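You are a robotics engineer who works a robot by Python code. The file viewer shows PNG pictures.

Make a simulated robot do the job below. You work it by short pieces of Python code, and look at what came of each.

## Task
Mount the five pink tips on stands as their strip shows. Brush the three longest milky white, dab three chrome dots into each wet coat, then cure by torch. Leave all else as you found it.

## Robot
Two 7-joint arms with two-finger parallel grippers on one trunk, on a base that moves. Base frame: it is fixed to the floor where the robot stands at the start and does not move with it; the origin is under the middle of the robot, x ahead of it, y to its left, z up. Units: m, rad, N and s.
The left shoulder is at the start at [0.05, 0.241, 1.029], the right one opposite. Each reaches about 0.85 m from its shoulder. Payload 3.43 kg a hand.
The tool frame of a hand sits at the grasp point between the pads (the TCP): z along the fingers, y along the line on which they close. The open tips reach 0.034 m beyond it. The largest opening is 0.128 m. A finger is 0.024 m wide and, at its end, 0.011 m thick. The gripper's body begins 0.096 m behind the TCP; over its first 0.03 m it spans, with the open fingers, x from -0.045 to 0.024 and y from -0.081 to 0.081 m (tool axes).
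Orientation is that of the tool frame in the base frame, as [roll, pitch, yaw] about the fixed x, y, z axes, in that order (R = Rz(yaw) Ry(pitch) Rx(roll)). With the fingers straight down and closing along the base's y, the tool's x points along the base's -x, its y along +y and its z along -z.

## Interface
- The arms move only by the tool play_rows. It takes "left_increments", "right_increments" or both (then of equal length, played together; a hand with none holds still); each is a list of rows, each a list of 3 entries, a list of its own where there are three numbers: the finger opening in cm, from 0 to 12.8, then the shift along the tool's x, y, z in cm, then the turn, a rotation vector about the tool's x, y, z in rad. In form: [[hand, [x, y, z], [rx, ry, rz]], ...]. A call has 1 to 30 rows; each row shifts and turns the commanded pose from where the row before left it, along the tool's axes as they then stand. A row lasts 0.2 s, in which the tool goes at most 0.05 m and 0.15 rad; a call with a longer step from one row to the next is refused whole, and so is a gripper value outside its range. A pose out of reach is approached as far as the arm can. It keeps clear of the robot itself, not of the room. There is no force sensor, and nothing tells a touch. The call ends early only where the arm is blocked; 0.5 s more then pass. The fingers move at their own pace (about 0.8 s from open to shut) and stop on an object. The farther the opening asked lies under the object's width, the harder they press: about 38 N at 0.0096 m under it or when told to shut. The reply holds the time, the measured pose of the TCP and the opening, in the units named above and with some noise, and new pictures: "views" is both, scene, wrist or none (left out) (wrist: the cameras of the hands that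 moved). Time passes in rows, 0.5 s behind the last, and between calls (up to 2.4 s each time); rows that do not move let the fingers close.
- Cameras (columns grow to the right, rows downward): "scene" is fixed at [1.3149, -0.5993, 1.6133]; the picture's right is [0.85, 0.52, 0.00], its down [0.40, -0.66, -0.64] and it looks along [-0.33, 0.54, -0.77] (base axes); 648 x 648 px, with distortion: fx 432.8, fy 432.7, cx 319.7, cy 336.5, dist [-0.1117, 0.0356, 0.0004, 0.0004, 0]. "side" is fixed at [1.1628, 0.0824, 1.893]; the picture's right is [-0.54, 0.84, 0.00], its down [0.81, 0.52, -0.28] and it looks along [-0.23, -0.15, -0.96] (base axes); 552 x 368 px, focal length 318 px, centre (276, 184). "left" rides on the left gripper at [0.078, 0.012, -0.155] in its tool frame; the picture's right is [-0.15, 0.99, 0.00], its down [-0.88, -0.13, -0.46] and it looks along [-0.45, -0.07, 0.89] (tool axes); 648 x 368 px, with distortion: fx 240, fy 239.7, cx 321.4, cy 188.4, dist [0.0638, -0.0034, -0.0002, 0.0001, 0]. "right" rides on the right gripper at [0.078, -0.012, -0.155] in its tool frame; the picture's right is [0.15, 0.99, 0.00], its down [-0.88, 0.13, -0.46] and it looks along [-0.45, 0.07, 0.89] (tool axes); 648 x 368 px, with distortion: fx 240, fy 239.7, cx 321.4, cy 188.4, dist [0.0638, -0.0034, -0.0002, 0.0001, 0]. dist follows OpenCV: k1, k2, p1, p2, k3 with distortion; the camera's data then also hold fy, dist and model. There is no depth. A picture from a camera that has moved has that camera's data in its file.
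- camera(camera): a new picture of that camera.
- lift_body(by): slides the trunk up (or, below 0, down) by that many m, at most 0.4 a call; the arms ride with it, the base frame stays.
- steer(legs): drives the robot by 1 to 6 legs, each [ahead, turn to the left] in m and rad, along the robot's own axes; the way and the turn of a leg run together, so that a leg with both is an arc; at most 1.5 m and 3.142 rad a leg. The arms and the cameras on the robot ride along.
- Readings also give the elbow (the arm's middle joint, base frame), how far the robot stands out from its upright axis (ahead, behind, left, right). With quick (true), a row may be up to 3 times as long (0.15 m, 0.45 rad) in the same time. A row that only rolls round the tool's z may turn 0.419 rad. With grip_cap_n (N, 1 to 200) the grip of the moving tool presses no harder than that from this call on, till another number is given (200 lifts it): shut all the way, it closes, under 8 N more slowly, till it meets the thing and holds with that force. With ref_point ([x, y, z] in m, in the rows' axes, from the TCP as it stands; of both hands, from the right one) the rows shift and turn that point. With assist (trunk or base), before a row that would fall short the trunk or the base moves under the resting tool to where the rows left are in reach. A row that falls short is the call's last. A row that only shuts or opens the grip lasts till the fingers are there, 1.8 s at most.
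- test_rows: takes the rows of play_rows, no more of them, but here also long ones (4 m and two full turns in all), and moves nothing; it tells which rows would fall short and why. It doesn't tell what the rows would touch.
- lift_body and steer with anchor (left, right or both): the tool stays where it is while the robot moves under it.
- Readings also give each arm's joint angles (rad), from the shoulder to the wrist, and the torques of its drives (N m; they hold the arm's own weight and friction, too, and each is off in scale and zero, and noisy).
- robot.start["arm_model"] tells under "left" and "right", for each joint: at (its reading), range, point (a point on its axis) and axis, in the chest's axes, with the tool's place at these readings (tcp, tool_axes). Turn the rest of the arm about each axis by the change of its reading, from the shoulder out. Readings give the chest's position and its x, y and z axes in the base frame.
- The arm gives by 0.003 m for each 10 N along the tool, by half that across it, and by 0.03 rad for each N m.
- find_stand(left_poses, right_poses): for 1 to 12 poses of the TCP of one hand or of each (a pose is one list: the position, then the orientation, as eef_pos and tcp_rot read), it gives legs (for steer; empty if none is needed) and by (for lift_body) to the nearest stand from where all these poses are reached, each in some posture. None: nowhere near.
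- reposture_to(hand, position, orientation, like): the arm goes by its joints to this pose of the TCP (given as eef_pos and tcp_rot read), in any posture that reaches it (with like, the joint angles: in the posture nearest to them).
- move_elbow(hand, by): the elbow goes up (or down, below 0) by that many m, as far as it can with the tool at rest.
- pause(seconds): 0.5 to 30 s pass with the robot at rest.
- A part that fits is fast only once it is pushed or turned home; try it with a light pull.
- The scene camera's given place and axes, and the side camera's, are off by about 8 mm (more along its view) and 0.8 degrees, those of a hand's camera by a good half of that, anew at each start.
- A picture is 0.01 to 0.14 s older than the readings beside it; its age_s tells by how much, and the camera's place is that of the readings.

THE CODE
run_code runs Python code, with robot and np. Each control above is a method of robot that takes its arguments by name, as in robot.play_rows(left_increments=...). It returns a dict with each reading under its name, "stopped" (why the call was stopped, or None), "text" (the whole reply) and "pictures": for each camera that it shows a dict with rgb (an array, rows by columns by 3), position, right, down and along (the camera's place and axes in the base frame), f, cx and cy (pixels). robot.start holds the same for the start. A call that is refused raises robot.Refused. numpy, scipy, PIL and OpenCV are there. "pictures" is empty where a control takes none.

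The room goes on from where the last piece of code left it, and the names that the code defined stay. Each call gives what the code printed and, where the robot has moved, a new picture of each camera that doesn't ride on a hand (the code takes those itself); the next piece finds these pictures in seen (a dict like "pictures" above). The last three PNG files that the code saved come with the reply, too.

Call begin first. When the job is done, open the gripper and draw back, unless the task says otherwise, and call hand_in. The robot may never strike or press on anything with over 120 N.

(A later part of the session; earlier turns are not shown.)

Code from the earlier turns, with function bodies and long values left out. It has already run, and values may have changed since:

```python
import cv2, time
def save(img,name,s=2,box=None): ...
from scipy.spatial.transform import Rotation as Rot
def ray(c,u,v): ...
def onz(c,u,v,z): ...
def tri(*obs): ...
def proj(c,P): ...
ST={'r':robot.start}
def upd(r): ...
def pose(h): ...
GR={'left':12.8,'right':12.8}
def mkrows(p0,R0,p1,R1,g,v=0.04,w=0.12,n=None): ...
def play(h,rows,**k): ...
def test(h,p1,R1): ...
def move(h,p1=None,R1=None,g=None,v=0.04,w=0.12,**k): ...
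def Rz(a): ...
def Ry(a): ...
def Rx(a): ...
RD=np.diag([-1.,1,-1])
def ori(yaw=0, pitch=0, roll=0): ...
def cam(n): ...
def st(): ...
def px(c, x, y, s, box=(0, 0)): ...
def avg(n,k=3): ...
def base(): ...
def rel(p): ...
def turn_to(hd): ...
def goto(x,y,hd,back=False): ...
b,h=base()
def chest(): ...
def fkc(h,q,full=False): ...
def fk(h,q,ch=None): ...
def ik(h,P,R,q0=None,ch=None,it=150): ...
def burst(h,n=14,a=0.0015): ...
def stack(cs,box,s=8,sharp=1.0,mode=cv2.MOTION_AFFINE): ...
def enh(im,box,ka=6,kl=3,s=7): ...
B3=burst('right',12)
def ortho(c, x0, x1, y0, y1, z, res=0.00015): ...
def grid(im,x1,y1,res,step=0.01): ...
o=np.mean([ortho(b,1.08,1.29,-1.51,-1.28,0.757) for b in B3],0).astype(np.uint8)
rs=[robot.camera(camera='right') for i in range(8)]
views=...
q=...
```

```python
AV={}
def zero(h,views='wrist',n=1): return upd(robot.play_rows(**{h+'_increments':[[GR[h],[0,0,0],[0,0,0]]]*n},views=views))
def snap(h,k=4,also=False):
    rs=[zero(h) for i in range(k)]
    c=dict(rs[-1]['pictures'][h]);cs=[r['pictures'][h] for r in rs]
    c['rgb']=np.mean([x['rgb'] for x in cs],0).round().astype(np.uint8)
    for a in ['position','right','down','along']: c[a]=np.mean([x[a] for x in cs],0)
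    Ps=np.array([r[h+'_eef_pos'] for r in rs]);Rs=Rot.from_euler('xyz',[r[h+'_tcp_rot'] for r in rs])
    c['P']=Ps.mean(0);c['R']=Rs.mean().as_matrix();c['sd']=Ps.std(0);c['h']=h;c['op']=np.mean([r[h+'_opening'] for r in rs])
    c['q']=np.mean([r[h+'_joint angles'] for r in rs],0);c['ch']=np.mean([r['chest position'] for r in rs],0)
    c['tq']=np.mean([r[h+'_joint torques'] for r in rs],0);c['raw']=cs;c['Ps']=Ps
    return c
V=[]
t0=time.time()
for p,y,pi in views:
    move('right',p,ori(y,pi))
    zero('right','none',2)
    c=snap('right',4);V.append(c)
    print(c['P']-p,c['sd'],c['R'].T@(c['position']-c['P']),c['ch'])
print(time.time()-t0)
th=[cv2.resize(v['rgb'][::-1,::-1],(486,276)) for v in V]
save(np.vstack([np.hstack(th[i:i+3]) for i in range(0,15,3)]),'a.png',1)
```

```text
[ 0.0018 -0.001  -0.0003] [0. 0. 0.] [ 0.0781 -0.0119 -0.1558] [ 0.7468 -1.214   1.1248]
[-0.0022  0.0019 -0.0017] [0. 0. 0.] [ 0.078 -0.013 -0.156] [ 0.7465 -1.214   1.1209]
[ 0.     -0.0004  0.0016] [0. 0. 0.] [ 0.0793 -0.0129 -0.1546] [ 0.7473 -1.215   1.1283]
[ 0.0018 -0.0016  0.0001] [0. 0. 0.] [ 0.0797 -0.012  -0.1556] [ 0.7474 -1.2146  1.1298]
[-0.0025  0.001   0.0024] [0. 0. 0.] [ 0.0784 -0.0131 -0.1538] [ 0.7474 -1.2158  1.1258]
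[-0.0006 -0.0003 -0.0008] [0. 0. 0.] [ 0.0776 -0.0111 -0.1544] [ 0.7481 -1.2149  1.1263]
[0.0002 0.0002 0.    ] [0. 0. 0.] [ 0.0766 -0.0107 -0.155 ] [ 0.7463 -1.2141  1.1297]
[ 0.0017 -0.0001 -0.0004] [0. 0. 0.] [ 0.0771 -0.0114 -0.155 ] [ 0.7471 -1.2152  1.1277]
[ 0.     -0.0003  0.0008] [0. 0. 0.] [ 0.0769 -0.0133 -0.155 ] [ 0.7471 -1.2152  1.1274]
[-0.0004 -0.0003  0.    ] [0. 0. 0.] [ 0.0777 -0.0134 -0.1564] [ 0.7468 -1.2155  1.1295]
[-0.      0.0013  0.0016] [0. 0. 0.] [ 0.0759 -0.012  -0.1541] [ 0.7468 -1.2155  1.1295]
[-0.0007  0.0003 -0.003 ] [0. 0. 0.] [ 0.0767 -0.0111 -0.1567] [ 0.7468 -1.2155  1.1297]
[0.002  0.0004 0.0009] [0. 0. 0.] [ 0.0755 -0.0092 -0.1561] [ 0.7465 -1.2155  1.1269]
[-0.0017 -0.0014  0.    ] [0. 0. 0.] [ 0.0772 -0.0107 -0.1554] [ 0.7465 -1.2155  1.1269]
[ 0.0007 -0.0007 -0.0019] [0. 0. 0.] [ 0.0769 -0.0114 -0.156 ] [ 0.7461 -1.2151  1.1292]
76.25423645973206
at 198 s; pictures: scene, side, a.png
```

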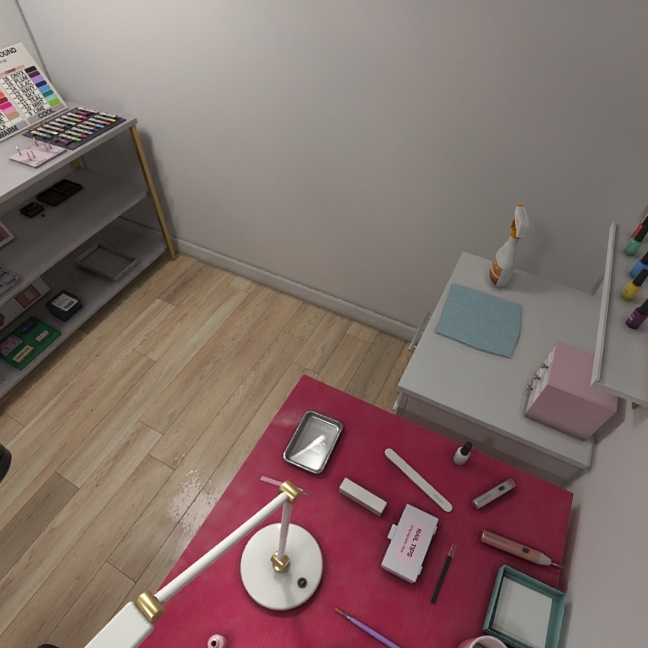

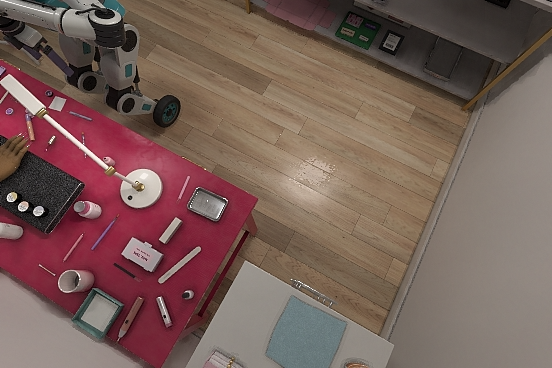

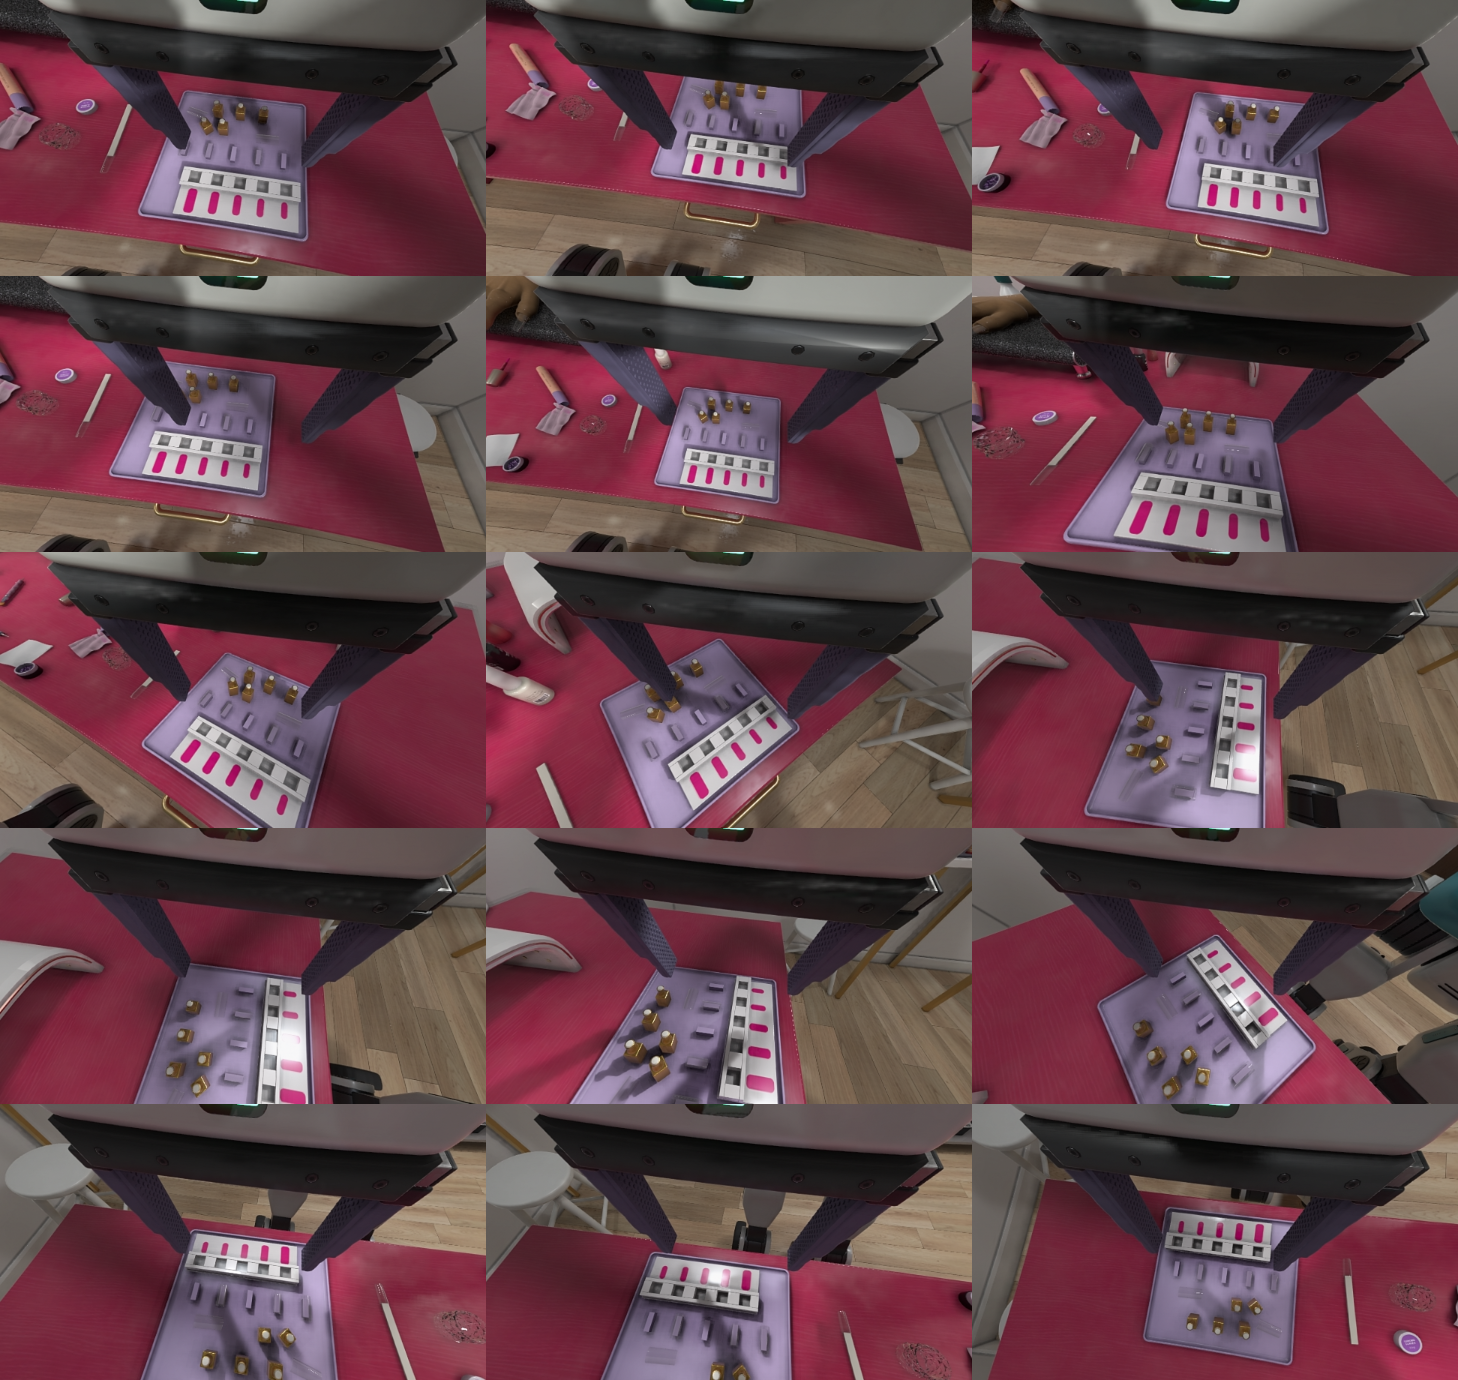

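```python
from scipy import ndimage as ndi
from scipy.optimize import least_squares
def camR(c): return np.array([c['right'],c['down'],c['along']]).T
def withpose(c,p,R):
    d=dict(c);d['position']=p;d['right'],d['down'],d['along']=R.T;return d
def corr(c,m):
    R=Rot.from_matrix(camR(c)).as_matrix()
    return withpose(c,np.array(c['position'])+R@m[:3],R@Rot.from_rotvec(m[3:6]).as_matrix())
def blob(c,P,kind,half,res=0.0002):
    x0,x1,y0,y1=P[0]-half[0],P[0]+half[0],P[1]-half[1],P[1]+half[1]
    uv=proj(c,P)
    if not(8<uv[0]<640 and 8<uv[1]<262): return None
    o=ortho(c,x0,x1,y0,y1,P[2],res).astype(float)
    if kind=='pink':
        s=(o[...,0]-o[...,1]);m=(s>0.5*np.percentile(s,92))&(o[...,2]>o[...,1]+10)
    else:
        s=o.min(2)-1.5*(o.max(2)-o.min(2));m=s>0.5*(np.percentile(s,96)+np.median(s))
    lb,n=ndi.label(m)
    if n==0:return None
    H,W=m.shape;best=None
    for k in range(1,n+1):
        mm=lb==k;a=mm.sum()*res*res*1e6
        if a<20:continue
        cy,cx=ndi.center_of_mass(mm);d=np.hypot(cy-H/2,cx-W/2)
        if best is None or d<best[0]:best=(d,cy,cx,a,mm[0].any() or mm[-1].any() or mm[:,0].any() or mm[:,-1].any())
    if best is None or best[4]:return None
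    return proj(c,np.array([x1-best[1]*res,y1-best[2]*res,P[2]])),best[3]
PR=np.array([[1.1093,-1.354,0.757],[1.113,-1.384,0.757],[1.1165,-1.414,0.757],[1.12,-1.444,0.757],[1.1235,-1.4735,0.757]])
PU=np.array([onz(B3[-1],*proj(B3[-1],[x,y,0.757]),0.79) for x,y in [(1.2635,-1.3435),(1.266,-1.3845),(1.269,-1.425),(1.2255,-1.3335),(1.2295,-1.3625)]])
print(PU)
for i,v in enumerate(V):
    print(i,[None if (b:=blob(v,P,'pink',(0.024,0.016))) is None else round(b[1]) for P in PR],[None if (b:=blob(v,P,'w',(0.013,0.013))) is None else round(b[1]) for P in PU])
th=[]
for v in V:
    o=ortho(v,1.19,1.28,-1.45,-1.32,0.79,0.0004);th.append(o)
save(np.vstack([np.hstack(th[i:i+5]) for i in range(0,15,5)]),'a.png',1)
```

```text
[[ 1.2445 -1.3534  0.79  ]
 [ 1.2467 -1.3888  0.79  ]
 [ 1.2493 -1.4237  0.79  ]
 [ 1.2118 -1.3448  0.79  ]
 [ 1.2152 -1.3698  0.79  ]]
0 [333, 269, 221, 186, 164] [37, 43, 77, 37, 44]
1 [331, 267, 221, 189, 168] [None, None, None, None, 40]
2 [324, 263, 218, 185, 164] [None, 43, 41, 43, None]
3 [331, 267, 223, 188, 165] [40, 36, 45, None, 38]
4 [325, 265, 223, 193, 173] [64, 63, 40, 41, 44]
5 [335, 274, 224, 181, 157] [None, None, 46, 37, 38]
6 [332, 265, 215, 180, 156] [35, 42, 38, 36, 40]
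7 [331, 268, 220, 187, 170] [None, None, 39, 36, None]
8 [258, 236, 221, 193, 175] [33, 39, None, 42, 35]
9 [None, 265, 44, 191, 173] [33, 33, 39, 30, 33]
10 [343, 272, 223, 197, 182] [39, 40, 42, 40, 38]
11 [338, 261, 229, 194, 177] [31, 39, 34, 28, 33]
12 [319, 262, 225, 192, 173] [None, 32, 34, 30, 34]
13 [331, 275, 231, 193, 172] [None, None, None, None, None]
14 [324, 263, 229, 195, 173] [32, 33, 35, 31, 34]
at 198 s; pictures: a.png
```

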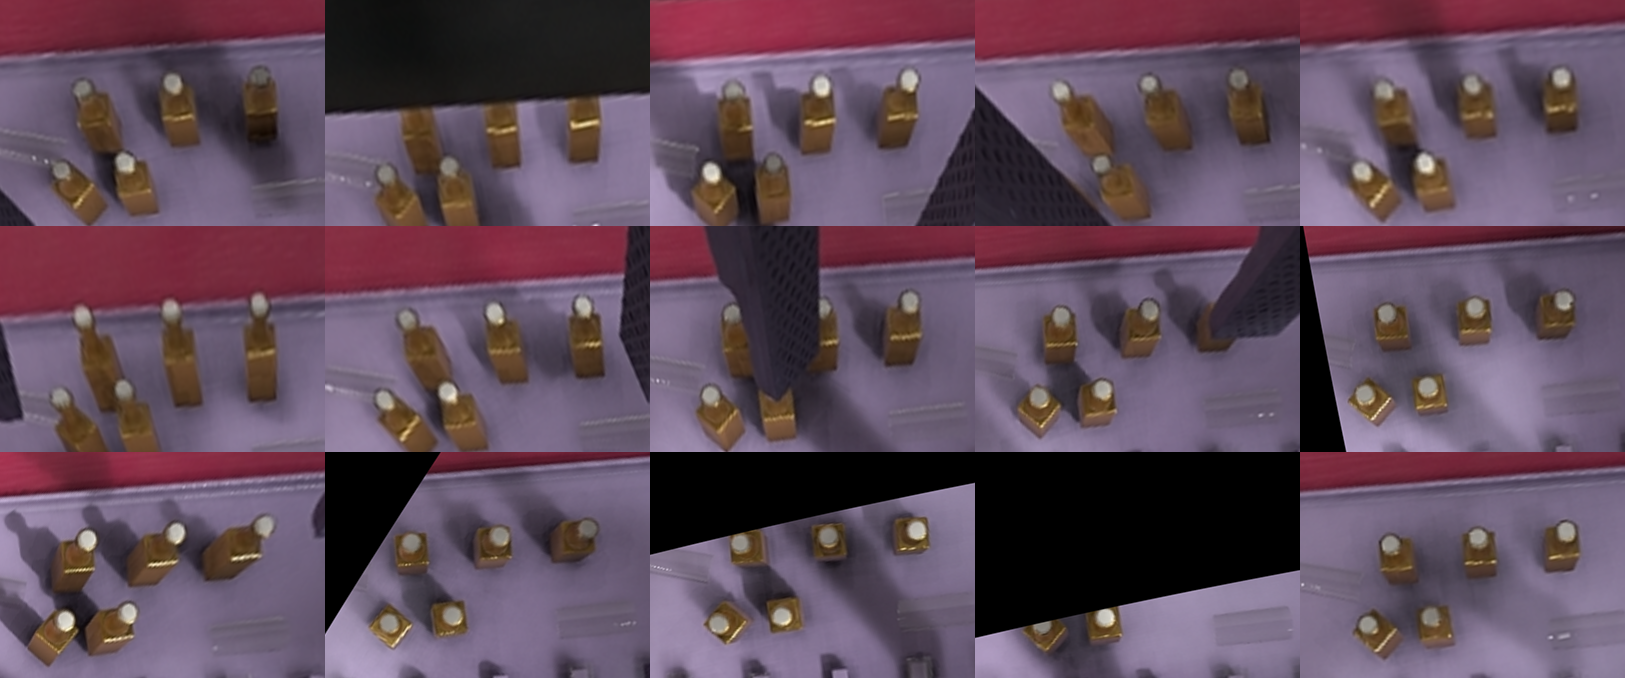

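```python
mnt=np.zeros(6);X=np.vstack([PR,PU])
for it in range(3):
    obs=[]
    for i,v in enumerate(V):
        c=corr(v,mnt)
        for j in range(10):
            b=blob(c,X[j],'pink' if j<5 else 'w',(0.024,0.016) if j<5 else ((0.013,0.013) if it==0 else (0.008,0.008)))
            if b is None: continue
            if j<5 and abs(b[1]/[330,266,223,190,168][j]-1)>0.12: continue
            if j>=5 and not 28<b[1]<50: continue
            obs.append((i,j,b[0]))
    def res(x):
        m=x[:6];Xs=x[6:].reshape(-1,3);cs=[corr(v,m) for v in V]
        return np.concatenate([proj(cs[i],Xs[j])-uv for i,j,uv in obs])
    s=least_squares(res,np.r_[mnt,X.ravel()],loss='soft_l1',f_scale=0.7,x_scale=0.001)
    mnt=s.x[:6];X=s.x[6:].reshape(-1,3)
    r=s.fun.reshape(-1,2);print(len(obs),mnt,np.sqrt((r**2).mean()))
print(X)
for i in range(15):
    rr=np.array([r[k] for k,o in enumerate(obs) if o[0]==i]);print(i,len(rr),rr.mean(0).round(2),rr.std(0).round(2))
```

```text
124 [-0.0021  0.0018 -0.0026  0.0063  0.0035 -0.0017] 0.46312258606022694
130 [-0.0018  0.0019 -0.0026  0.0064  0.0029 -0.0025] 0.45503666800160897
130 [-0.0018  0.0018 -0.0026  0.0063  0.0029 -0.0025] 0.4563042288597821
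[[ 1.1078 -1.3561  0.7622]
 [ 1.1113 -1.3857  0.7625]
 [ 1.115  -1.4154  0.7622]
 [ 1.1185 -1.445   0.7622]
 [ 1.1221 -1.4745  0.7622]
 [ 1.2443 -1.3533  0.7907]
 [ 1.2472 -1.3892  0.7904]
 [ 1.2501 -1.4251  0.79  ]
 [ 1.2115 -1.3445  0.7912]
 [ 1.2148 -1.3702  0.7904]]
0 10 [ 0.37 -0.77] [0.13 0.2 ]
1 7 [-0.12  0.57] [0.14 0.34]
2 8 [ 0.17 -0.31] [0.33 0.43]
3 8 [0.29 0.62] [0.25 0.32]
4 10 [0.28 0.06] [0.14 0.17]
5 10 [-0.1   0.25] [0.14 0.14]
6 9 [-0.42 -0.24] [0.14 0.28]
7 9 [-0.7  -0.22] [0.31 0.28]
8 7 [0.48 0.07] [0.1  0.19]
9 9 [-0.02  0.25] [0.31 0.24]
10 10 [-0.05 -0.37] [0.1  0.17]
11 10 [0.88 0.37] [0.33 0.37]
12 9 [-0.49 -0.05] [0.17 0.23]
13 5 [-0.28  0.21] [0.35 0.16]
14 9 [-0.2  -0.12] [0.14 0.22]
at 198 s; pictures: none, as the robot has not moved
```

```python
def rv(R): return Rot.from_matrix(R).as_rotvec()
def E(v): return Rot.from_rotvec(v).as_matrix()
NOM={}
NOM['right']=(np.array([0.078,-0.012,-0.155]),Rot.from_matrix([v['R'].T@Rot.from_matrix(camR(v)).as_matrix() for v in V]).mean().as_matrix())
print(NOM['right'][1].T, np.mean([v['R'].T@(v['position']-v['P']) for v in V],0))
print('rot diff sd',np.std([rv(NOM['right'][1].T@v['R'].T@Rot.from_matrix(camR(v)).as_matrix()) for v in V],0))
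def tcp_from_cam(c,h):
    t,Rn=NOM[h];R=Rot.from_matrix(camR(c)).as_matrix()@Rn.T;return np.array(c['position'])-R@t,R
def camat(c,P,R,he):
    return withpose(c,P+R@he[0],R@he[1])
def HEof(h,m):
    t,Rn=NOM[h];return t+Rn@m[:3],Rn@E(m[3:6])
def prior(v,P,R):
    t,Rn=NOM[v['h']]
    return np.r_[(P-v['P'])/0.0008,rv(R.T@v['R'])/0.002,(P+R@t-v['position'])/0.0006,rv((R@Rn).T@Rot.from_matrix(camR(v)).as_matrix())/0.002]
def res(x):
    he=HEof('right',x[:6]);Xs=x[6:36].reshape(-1,3);d=x[36:].reshape(-1,6);out=[];cs=[]
    for i,v in enumerate(V):
        P=v['P']+d[i,:3];R=v['R']@E(d[i,3:]);cs.append(camat(v,P,R,he));out.append(prior(v,P,R))
    out+=[(proj(cs[i],Xs[j])-uv)/(0.12 if j<5 else 0.35) for i,j,uv in obs]
    return np.concatenate(out)
s=least_squares(res,np.r_[mnt,X.ravel(),np.zeros(90)],loss='soft_l1',f_scale=2,x_scale=0.001)
mnt2=s.x[:6];X=s.x[6:36].reshape(-1,3);d=s.x[36:].reshape(-1,6)
cov=np.linalg.inv(s.jac.T@s.jac);print(mnt2,np.sqrt(np.diag(cov))[:6]);print(X)
pr=s.fun[:180].reshape(15,12);print('prior rms',np.sqrt((pr**2).mean(0)).round(2),'img',np.sqrt((s.fun[180:]**2).mean()))
HE={'right':HEof('right',mnt2)}
VC=[]
for i,v in enumerate(V):
    P=v['P']+d[i,:3];R=v['R']@E(d[i,3:]);c=camat(v,P,R,HE['right']);c['Pt']=P;c['Rt']=R;VC.append(c)
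    pf,Rf,_,_=fk('right',v['q'],(v['ch'],Rz(np.degrees(0.043))))
    print(i,(P-views[i][0])*1000,(P-pf)*1000)
def sweep(cs,x0,x1,y0,y1,zs,res=0.0004):
    out=[]
    for z in zs:
        o=np.array([ortho(c,x0,x1,y0,y1,z,res).astype(np.float32).mean(2) for c in cs])
        o=np.array([cv2.GaussianBlur(a,(0,0),1.5)-cv2.GaussianBlur(a,(0,0),4) for a in o])
        out.append((o.mean(0)**2).mean()/(o**2).mean())
    return zs[int(np.argmax(out))],max(out)
good=[VC[i] for i in [0,4,5,6,7,8,9,10,11,12,14]]
zs=np.arange(0.75,0.785,0.00025)
print('strip top',sweep(good,1.128,1.155,-1.46,-1.35,zs))
print('ridges',sweep(good,1.168,1.2,-1.44,-1.35,zs))
print('card',sweep(good,1.1,1.122,-1.46,-1.35,zs))
```

```text
[[ 0.147   0.9891  0.0002]
 [-0.8807  0.131  -0.4552]
 [-0.4503  0.0668  0.8904]] [ 0.0774 -0.0118 -0.1553]
rot diff sd [0.0011 0.0011 0.0013]
[ 0.0005  0.0014 -0.002   0.0059 -0.0053 -0.0023] [0.0004 0.0007 0.0011 0.0015 0.0022 0.0035]
[[ 1.1082 -1.3554  0.7603]
 [ 1.1116 -1.3852  0.7607]
 [ 1.1152 -1.4149  0.7605]
 [ 1.1186 -1.4447  0.7604]
 [ 1.1221 -1.4744  0.7603]
 [ 1.2454 -1.3531  0.7887]
 [ 1.2482 -1.3892  0.7884]
 [ 1.2508 -1.4251  0.7885]
 [ 1.2126 -1.3442  0.7889]
 [ 1.2157 -1.3699  0.7887]]
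prior rms [0.99 1.11 0.61 0.49 0.42 0.41 0.78 0.85 0.83 0.32 0.43 0.54] img 0.8265211139042581
0 [ 0.9769 -0.9982  0.2552] [ 0.2214 -1.0168  0.8371]
1 [-1.1266  1.1119 -1.3403] [ 0.4334 -0.993  -0.2116]
2 [-1.1037 -0.9913  1.9649] [-0.0454  0.2233  0.766 ]
3 [ 1.1325 -1.2268  0.4711] [-0.6996  0.0973 -0.0371]
4 [-2.9568  0.5011  2.0865] [0.042  0.9652 0.0741]
5 [-0.2756  0.2405 -1.2487] [-1.2349 -0.0828 -0.05  ]
6 [1.0664 1.1007 0.2998] [-0.0204 -0.6375 -0.5207]
7 [ 2.1724 -0.4865 -0.334 ] [-0.7209  0.3166 -0.6789]
8 [-0.2847 -0.7655  0.8185] [-0.6663 -0.5941 -0.4791]
9 [-1.088  -0.5928  0.5714] [-0.4939 -0.0313 -0.4337]
10 [-0.3674 -0.2437  1.2292] [ 0.1236 -0.1046  0.6907]
11 [-0.2841 -1.3729 -2.0266] [-0.6759  0.26   -0.0779]
12 [ 0.3432 -1.3488  1.5122] [ 0.4151 -0.3114  0.4636]
13 [-2.2277 -2.1597 -0.2454] [-0.3434 -0.3482  0.067 ]
14 [-0.1384 -0.8081 -1.1134] [ 0.2936 -0.9106 -0.7129]
strip top (np.float64(0.768499999999998), np.float32(0.88391906))
ridges (np.float64(0.7632499999999985), np.float32(0.7771939))
card (np.float64(0.7604999999999988), np.float32(0.88024676))
at 198 s; pictures: none, as the robot has not moved
```

```python
views2=[([1.15,-1.42,0.87],-176,25,0),([1.16,-1.41,0.86],-130,30,0),([1.17,-1.43,0.85],-86,40,0),([1.17,-1.40,0.87],-86,-20,0),([1.19,-1.42,0.85],-40,40,0),([1.2,-1.41,0.85],4,40,0),([1.14,-1.41,0.87],4,-20,0),([1.16,-1.40,0.87],4,5,25),([1.16,-1.42,0.87],4,5,-25)]
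def ori2(y,p,t): return Rz(y)@Ry(-p)@Rx(t)@RD
q=ST['r']['right_joint angles']
for p,y,pi,t in views2:
    q,e,pts=ik('right',p,ori2(y,pi,t),q);print(p,y,pi,q.round(2),round(e,4),pts[3],pts[5])
```

```text
[1.15, -1.42, 0.87] -176 25 [ 1.78  0.7  -2.01  1.63 -1.1   1.56  0.79] 0.0 [ 1.0596 -1.6285  1.1731] [ 1.2495 -1.4131  1.0839]
[1.16, -1.41, 0.86] -130 30 [ 1.75  0.46 -2.02  1.6  -1.29  1.71  0.23] 0.0 [ 1.0944 -1.5629  1.1704] [ 1.2359 -1.3196  1.0644]
[1.17, -1.43, 0.85] -86 40 [ 1.78  0.36 -2.14  1.82 -1.63  1.73 -0.19] 0.0 [ 1.1024 -1.534   1.1791] [ 1.1594 -1.2787  1.0308]
[1.17, -1.4, 0.87] -86 -20 [ 1.72  1.06 -1.87  1.96 -1.32  1.12 -0.78] 0.0 [ 0.9857 -1.7069  1.1477] [ 1.1757 -1.4805  1.0918]
[1.19, -1.42, 0.85] -40 40 [ 1.82  0.51 -2.2   2.2  -2.15  1.59 -0.63] 0.0 [ 1.0846 -1.5804  1.185 ] [ 1.0738 -1.3225  1.0308]
[1.2, -1.41, 0.85] 4 40 [ 2.    0.82 -2.48  2.38 -2.63  1.06 -1.22] 0.0 [ 1.0222 -1.6641  1.2052] [ 1.0487 -1.4206  1.0308]
[1.14, -1.41, 0.87] 4 -20 [ 2.08  0.58 -2.4   1.76 -0.92  1.25 -2.39] 0.0 [ 1.0537 -1.6016  1.2456] [ 1.2205 -1.4043  1.0918]
[1.16, -1.4, 0.87] 4 5 [ 2.15  1.03 -2.43  2.06 -1.15  0.77 -2.49] 0.0 [ 0.9688 -1.7064  1.2091] [ 1.1484 -1.5008  1.0831]
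[1.16, -1.42, 0.87] 4 5 [ 2.23  0.27 -2.51  2.03 -1.37  1.13 -1.76] 0.0 [ 1.0583 -1.5151  1.3004] [ 1.1345 -1.3218  1.0831]
at 198 s; pictures: none, as the robot has not moved
```

```python
def snap(h,k=2):
    r=zero(h,'wrist',2);cs=[r['pictures'][h]]+[robot.camera(camera=h)['pictures'][h] for i in range(k-1)]
    c=dict(cs[0]);c['rgb']=np.mean([x['rgb'] for x in cs],0).round().astype(np.uint8)
    c['P']=np.array(r[h+'_eef_pos']);c['R']=Rot.from_euler('xyz',r[h+'_tcp_rot']).as_matrix();c['h']=h;c['op']=r[h+'_opening']
    c['q']=np.array(r[h+'_joint angles']);c['ch']=np.array(r['chest position']);c['cha']=np.array(r['chest axes']).T;c['tq']=np.array(r[h+'_joint torques'])
    return c
for p,y,pi,t in views2:
    move('right',p,ori2(y,pi,t));V.append(snap('right',3))
move('right',[1.2,-1.58,0.87],ori(4,0))
F=[]
for g in [12.8,9,6,3,1.4,0]:
    GR['right']=g;zero('right','none',4);F.append(snap('right',3));print(F[-1]['op'])
GR['right']=12.8;zero('right','none',4)
th=[cv2.resize(v['rgb'][::-1,::-1][90:240,210:450],None,fx=3,fy=3,interpolation=cv2.INTER_CUBIC) for v in F]
save(np.vstack([np.hstack(th[i:i+2]) for i in range(0,6,2)]),'a.png',1)
th=[cv2.resize(v['rgb'][::-1,::-1],(486,276)) for v in V[15:]]
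save(np.vstack([np.hstack(th[i:i+3]) for i in range(0,9,3)]),'b.png',1)
```

```text
0.1281
0.0902
0.0598
0.03
0.0138
0.0001
at 237 s; pictures: scene, side, a.png, b.png
```

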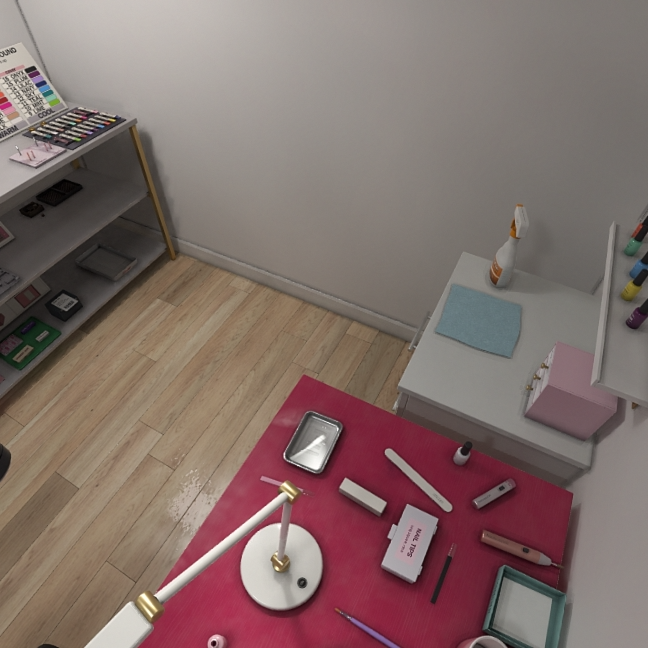

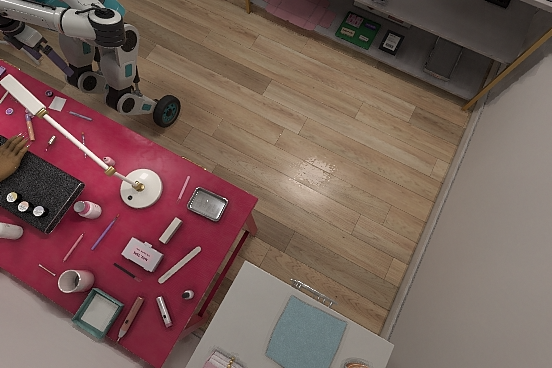

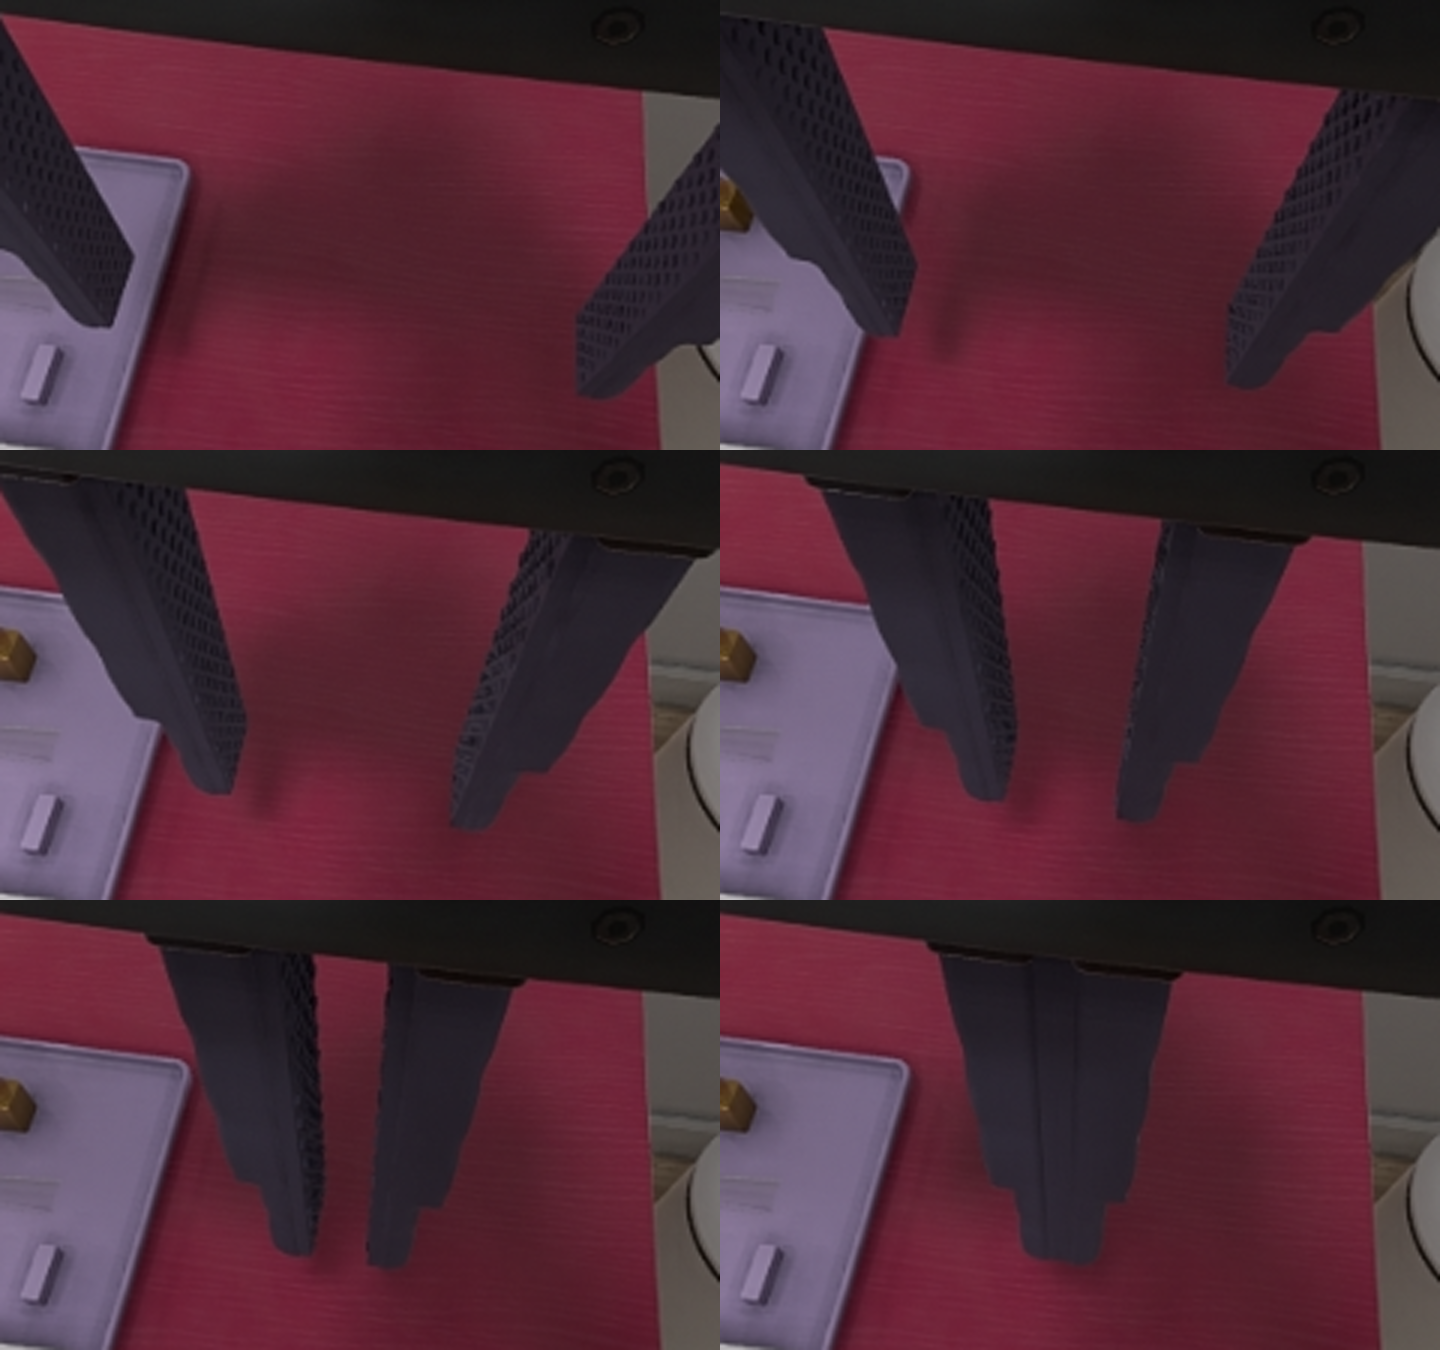

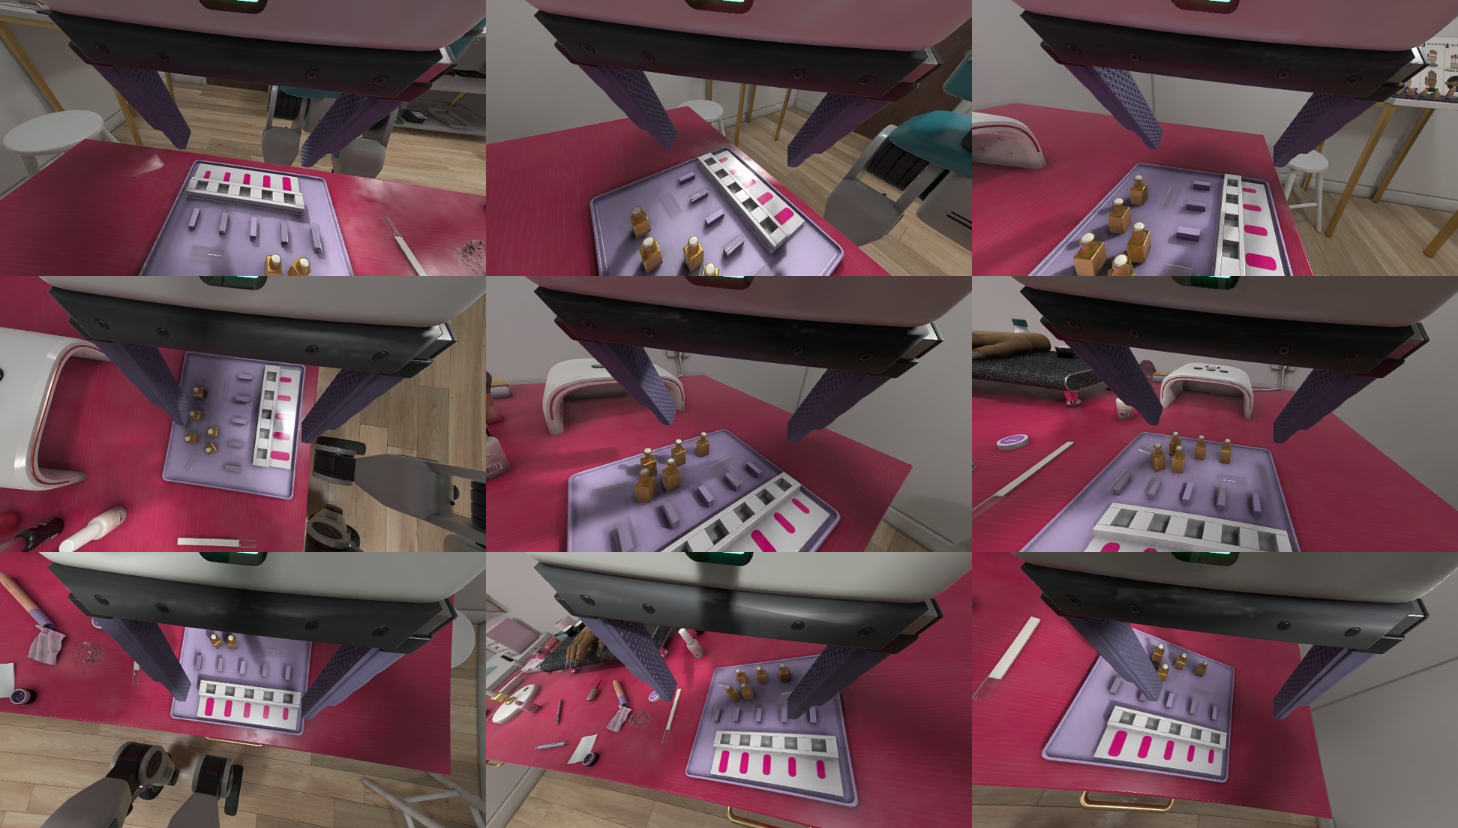

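```python
NOM['right']=(np.array([0.078,-0.012,-0.155]),Rot.from_matrix([v['R'].T@Rot.from_matrix(camR(v)).as_matrix() for v in V+F]).mean().as_matrix())
def prior(v,P,R):
    t,Rn=NOM[v['h']]
    return np.r_[(P-v['P'])/0.0008,rv(R.T@v['R'])/0.0011,(P+R@t-v['position'])/0.0006,rv((R@Rn).T@Rot.from_matrix(camR(v)).as_matrix())/0.001]
def feats(c,js=range(10),wide=False):
    out=[]
    for j in js:
        b=blob(c,X[j],'pink' if j<5 else 'w',(0.02,0.013) if j<5 else (0.008,0.008))
        if b is None: continue
        if j<5 and abs(b[1]/AREA[j]-1)>0.12: continue
        if j>=5 and not 28<b[1]<55: continue
        if j<5:
            cs=proj(c,X[j]+np.array([[a*0.015,b_*0.007,0] for a in(-1,1) for b_ in(-1,1)]))
            if cs[:,1].min()<1 or cs[:,0].min()<1 or cs[:,0].max()>646: continue
        out.append((j,b[0],b[1]))
    return out
AREA=[326,264,222,188,166]
d=np.vstack([d,np.zeros((9,6))]);N=len(V)
from scipy.sparse import lil_matrix
for it in range(2):
    obs=[]
    for i,v in enumerate(V):
        c=camat(v,v['P']+d[i,:3],v['R']@E(d[i,3:]),HE['right'])
        obs+=[(i,j,uv) for j,uv,a in feats(c)]
    s=least_squares(res,np.r_[mnt2,X.ravel(),d.ravel()],loss='soft_l1',f_scale=2,x_scale=0.001)
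    mnt2=s.x[:6];X=s.x[6:36].reshape(-1,3);d=s.x[36:].reshape(-1,6);HE['right']=HEof('right',mnt2)
cov=np.linalg.inv(s.jac.T@s.jac);print(mnt2,np.sqrt(np.diag(cov))[:6]);print(X,HE['right'][0])
pr=s.fun[:N*12].reshape(N,12);print('prior rms',np.sqrt((pr**2).mean(0)).round(2),'img',np.sqrt((s.fun[N*12:]**2).mean()))
def toolcam(h,c): return camat(c,np.zeros(3),np.eye(3),HE[h])
def draw(c,box,s,pts=(),lines=(),col=(0,255,0),gain=1.0):
    x0,y0,x1,y1=box
    im=cv2.resize(np.ascontiguousarray(c['rgb'][::-1,::-1][y0:y1,x0:x1]),None,fx=s,fy=s,interpolation=cv2.INTER_CUBIC)
    if gain!=1: im=np.clip(im.astype(float)*gain,0,255).astype(np.uint8)
    def f(P):
        u,v=proj(c,np.array(P,float));return (int(round(((647-u)-x0+0.5)*s-0.5)),int(round(((367-v)-y0+0.5)*s-0.5)))
    for P in pts: cv2.circle(im,f(P),2,col,-1)
    for L in lines:
        for a,b in zip(L[:-1],L[1:]): cv2.line(im,f(a),f(b),col,1,cv2.LINE_AA)
    return im
def fingl(op): return [[[0.012,sg*op/2,0.0],[0.012,sg*op/2,0.034],[-0.012,sg*op/2,0.034],[-0.012,sg*op/2,0]] for sg in(-1,1)]
th=[draw(toolcam('right',v),(230,160,430,235),7,lines=fingl(v['op']),gain=1.6) for v in [F[0],F[2],F[4]]]
save(np.vstack(th),'a.png',1)
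```

```text
[ 0.0004  0.001  -0.0019  0.0048 -0.0056 -0.0017] [0.0003 0.0004 0.0007 0.0011 0.0013 0.0018]
[[ 1.1082 -1.3553  0.7596]
 [ 1.1116 -1.3851  0.7599]
 [ 1.1152 -1.4149  0.7597]
 [ 1.1186 -1.4448  0.7597]
 [ 1.122  -1.4746  0.7596]
 [ 1.2457 -1.3532  0.788 ]
 [ 1.2483 -1.3892  0.788 ]
 [ 1.2512 -1.4252  0.7878]
 [ 1.2128 -1.3441  0.7883]
 [ 1.2159 -1.37    0.7882]] [ 0.0781 -0.0116 -0.1571]
prior rms [0.81 1.06 0.74 0.72 0.65 0.62 0.83 1.23 1.02 0.59 0.74 0.73] img 0.9735424538955032
at 237 s; pictures: a.png
```

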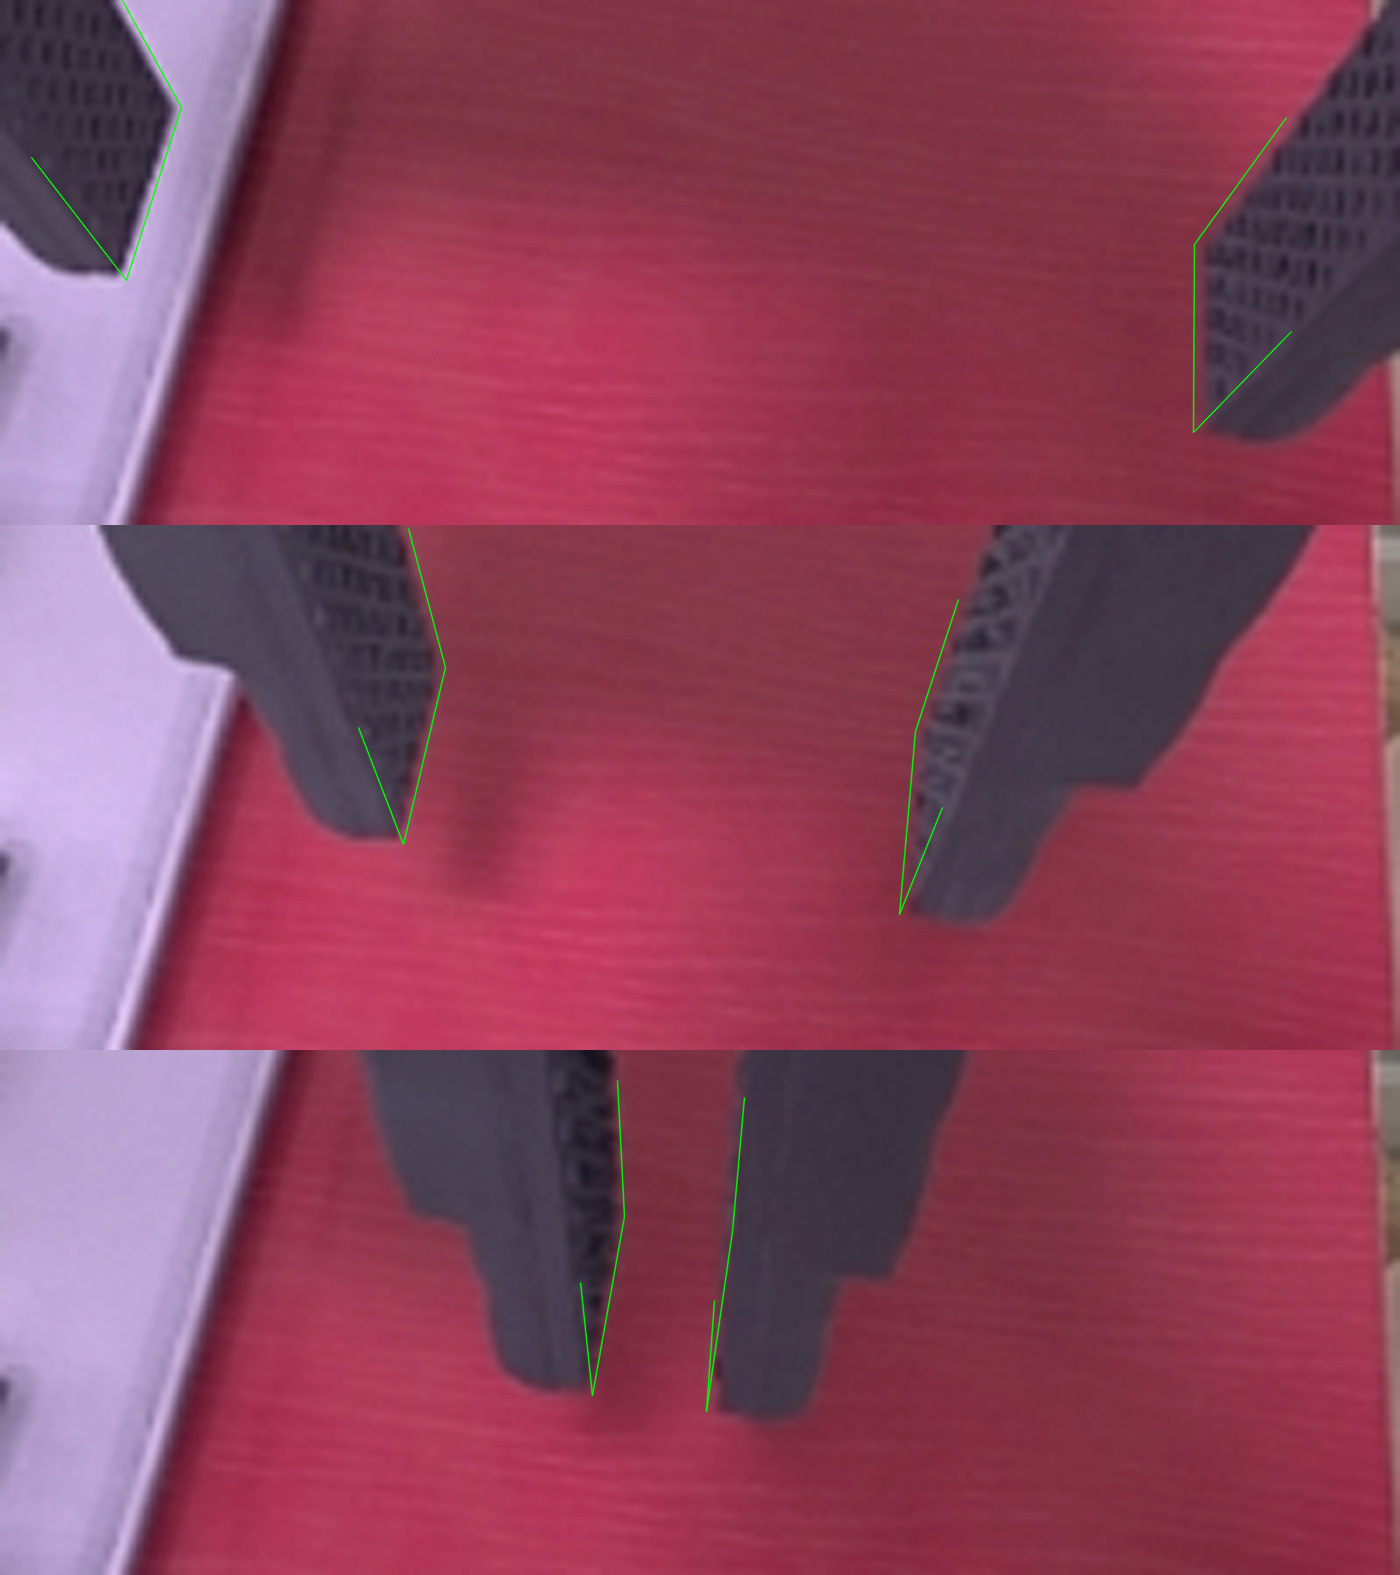

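```python
tgt=proj(toolcam('right',F[0]),np.array([0.012,0,0.034]))[0]-0.42
res0=res
def res1(x):
    he=HEof('right',x[:6]);return np.r_[res0(x),(proj(camat(F[0],np.zeros(3),np.eye(3),he),np.array([0.012,0,0.034]))[0]-tgt)/0.12]
s=least_squares(res1,s.x,loss='soft_l1',f_scale=2,x_scale=0.001)
mnt2=s.x[:6];X=s.x[6:36].reshape(-1,3);d=s.x[36:].reshape(-1,6);HE['right']=HEof('right',mnt2);print(mnt2,X)
VC=[]
for i,v in enumerate(V):
    P=v['P']+d[i,:3];R=v['R']@E(d[i,3:]);c=camat(v,P,R,HE['right']);c['Pt']=P;c['Rt']=R;VC.append(c)
good=[VC[i] for i in [0,4,5,6,7,8,9,10,11,12,14,15,16,17]]
print('strip top',sweep(good,1.128,1.155,-1.46,-1.35,zs))
print('ridges',sweep(good,1.168,1.2,-1.44,-1.35,zs))
TY=4.2;TO=np.array([1.141,-1.413,0])
def T(u,v,z): return TO+Rz(TY)@np.array([u/1000,v/1000,0])+np.array([0,0,z])
def Ti(P): p=Rz(-TY)@(np.array(P)-TO);return np.array([p[0]*1000,p[1]*1000,p[2]])
def tortho(c,u0,u1,v0,v1,z,s=8):
    us=u1-np.arange(int((u1-u0)*s))/s;vs=v1-np.arange(int((v1-v0)*s))/s
    U,Vv=np.meshgrid(us,vs,indexing='ij');P=np.c_[U.ravel()/1000,Vv.ravel()/1000,np.full(U.size,z)]@Rz(TY).T+TO
    uv=proj(c,P).reshape(len(us),len(vs),2).astype(np.float32)
    return cv2.remap(c['rgb'],uv[...,0],uv[...,1],cv2.INTER_CUBIC)
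def tgrid(im,u1,v1,s=8,step=10,full=False):
    im=np.ascontiguousarray(im).copy();H,W=im.shape[:2];ov=im.copy()
    for u in np.arange(np.floor(u1/step)*step,u1-H/s,-step):
        y=int(round((u1-u)*s));cv2.line(ov,(0,y),(W if full else 12,y),(255,255,0),1);cv2.putText(ov,'%d'%u,(14,y+4),0,0.4,(255,255,0),1)
    for v in np.arange(np.floor(v1/step)*step,v1-W/s,-step):
        x=int(round((v1-v)*s));cv2.line(ov,(x,0),(x,H if full else 12),(255,255,0),1);cv2.putText(ov,'%d'%v,(x-10,26),0,0.4,(255,255,0),1)
    return cv2.addWeighted(ov,0.6,im,0.4,0)
def med(cs,*a): return np.median([tortho(c,*a) for c in cs],0).astype(np.uint8)
o1=med(good,-20,20,-90,100,0.7677,8);o2=med(good,18,62,-90,100,0.7625,8)
save(np.vstack([tgrid(o2,62,100),tgrid(o1,20,100)]),'a.png',1)
print([Ti(x) for x in X])
```

```text
[ 0.0008  0.0009 -0.002   0.0047 -0.006  -0.0023] [[ 1.1082 -1.3552  0.7596]
 [ 1.1116 -1.385   0.7598]
 [ 1.1152 -1.4149  0.7597]
 [ 1.1186 -1.4447  0.7596]
 [ 1.1221 -1.4746  0.7595]
 [ 1.2458 -1.3531  0.788 ]
 [ 1.2484 -1.3891  0.7879]
 [ 1.2513 -1.4251  0.7877]
 [ 1.2129 -1.344   0.7882]
 [ 1.216  -1.3698  0.7881]]
strip top (np.float64(0.767749999999998), np.float32(0.83790547))
ridges (np.float64(0.7627499999999986), np.float32(0.64702106))
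[array([-28.4769,  60.0271,   0.7596]), array([-27.2607,  30.0549,   0.7598]), array([-25.887 ,   0.034 ,   0.7597]), array([-24.6301, -29.9949,   0.7596]), array([-23.3776, -60.0182,   0.7595]), array([108.8698,  52.1141,   0.788 ]), array([108.8756,  15.9781,   0.7879]), array([109.0929, -20.1002,   0.7877]), array([76.7145, 63.5659,  0.7882]), array([77.9659, 37.5621,  0.7881])]
at 237 s; pictures: a.png
```

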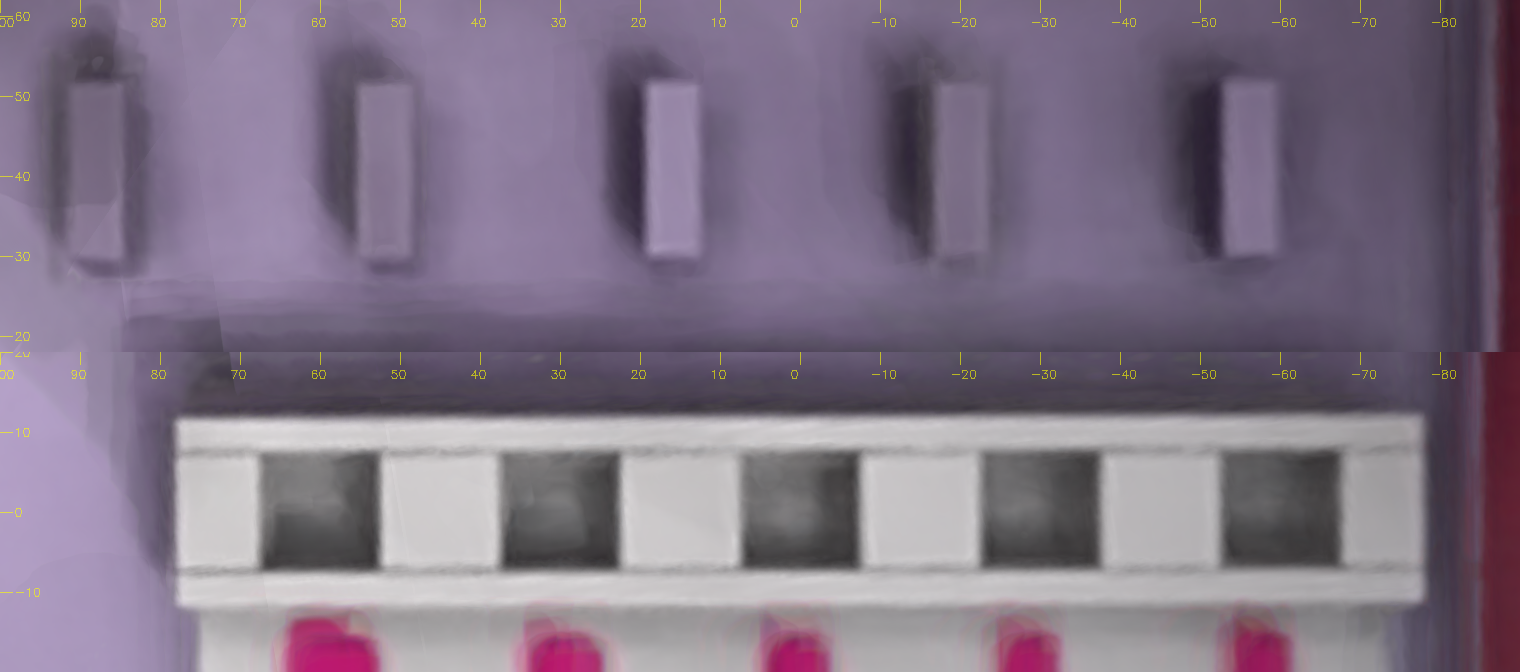

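```python
print('block top',sweep([VC[i] for i in [0,4,5,6,9,10,11,14,17]],1.238,1.26,-1.435,-1.345,np.arange(0.765,0.785,0.00025)))
def chroma(c):
    im=c['rgb'].astype(np.float32);k=(im[...,2]-im[...,1])/(im.mean(2)+1)
    d_=dict(c);d_['rgb']=np.clip((0.27-k)/0.17*255,0,255).astype(np.uint8)[...,None].repeat(3,2);return d_
top=[VC[i] for i in [9,11,12,14,8,10]]
o1=med([VC[i] for i in [9,11,14,8,10]],60,125,-65,115,0.776,8)
o2=med([chroma(c) for c in top],20,125,-65,115,0.7595,8)
save(tgrid(o1,125,115),'a.png',1);save(tgrid(o2,125,115),'b.png',1)
```

```text
block top (np.float64(0.7849999999999978), np.float32(0.32149222))
at 237 s; pictures: a.png, b.png
```

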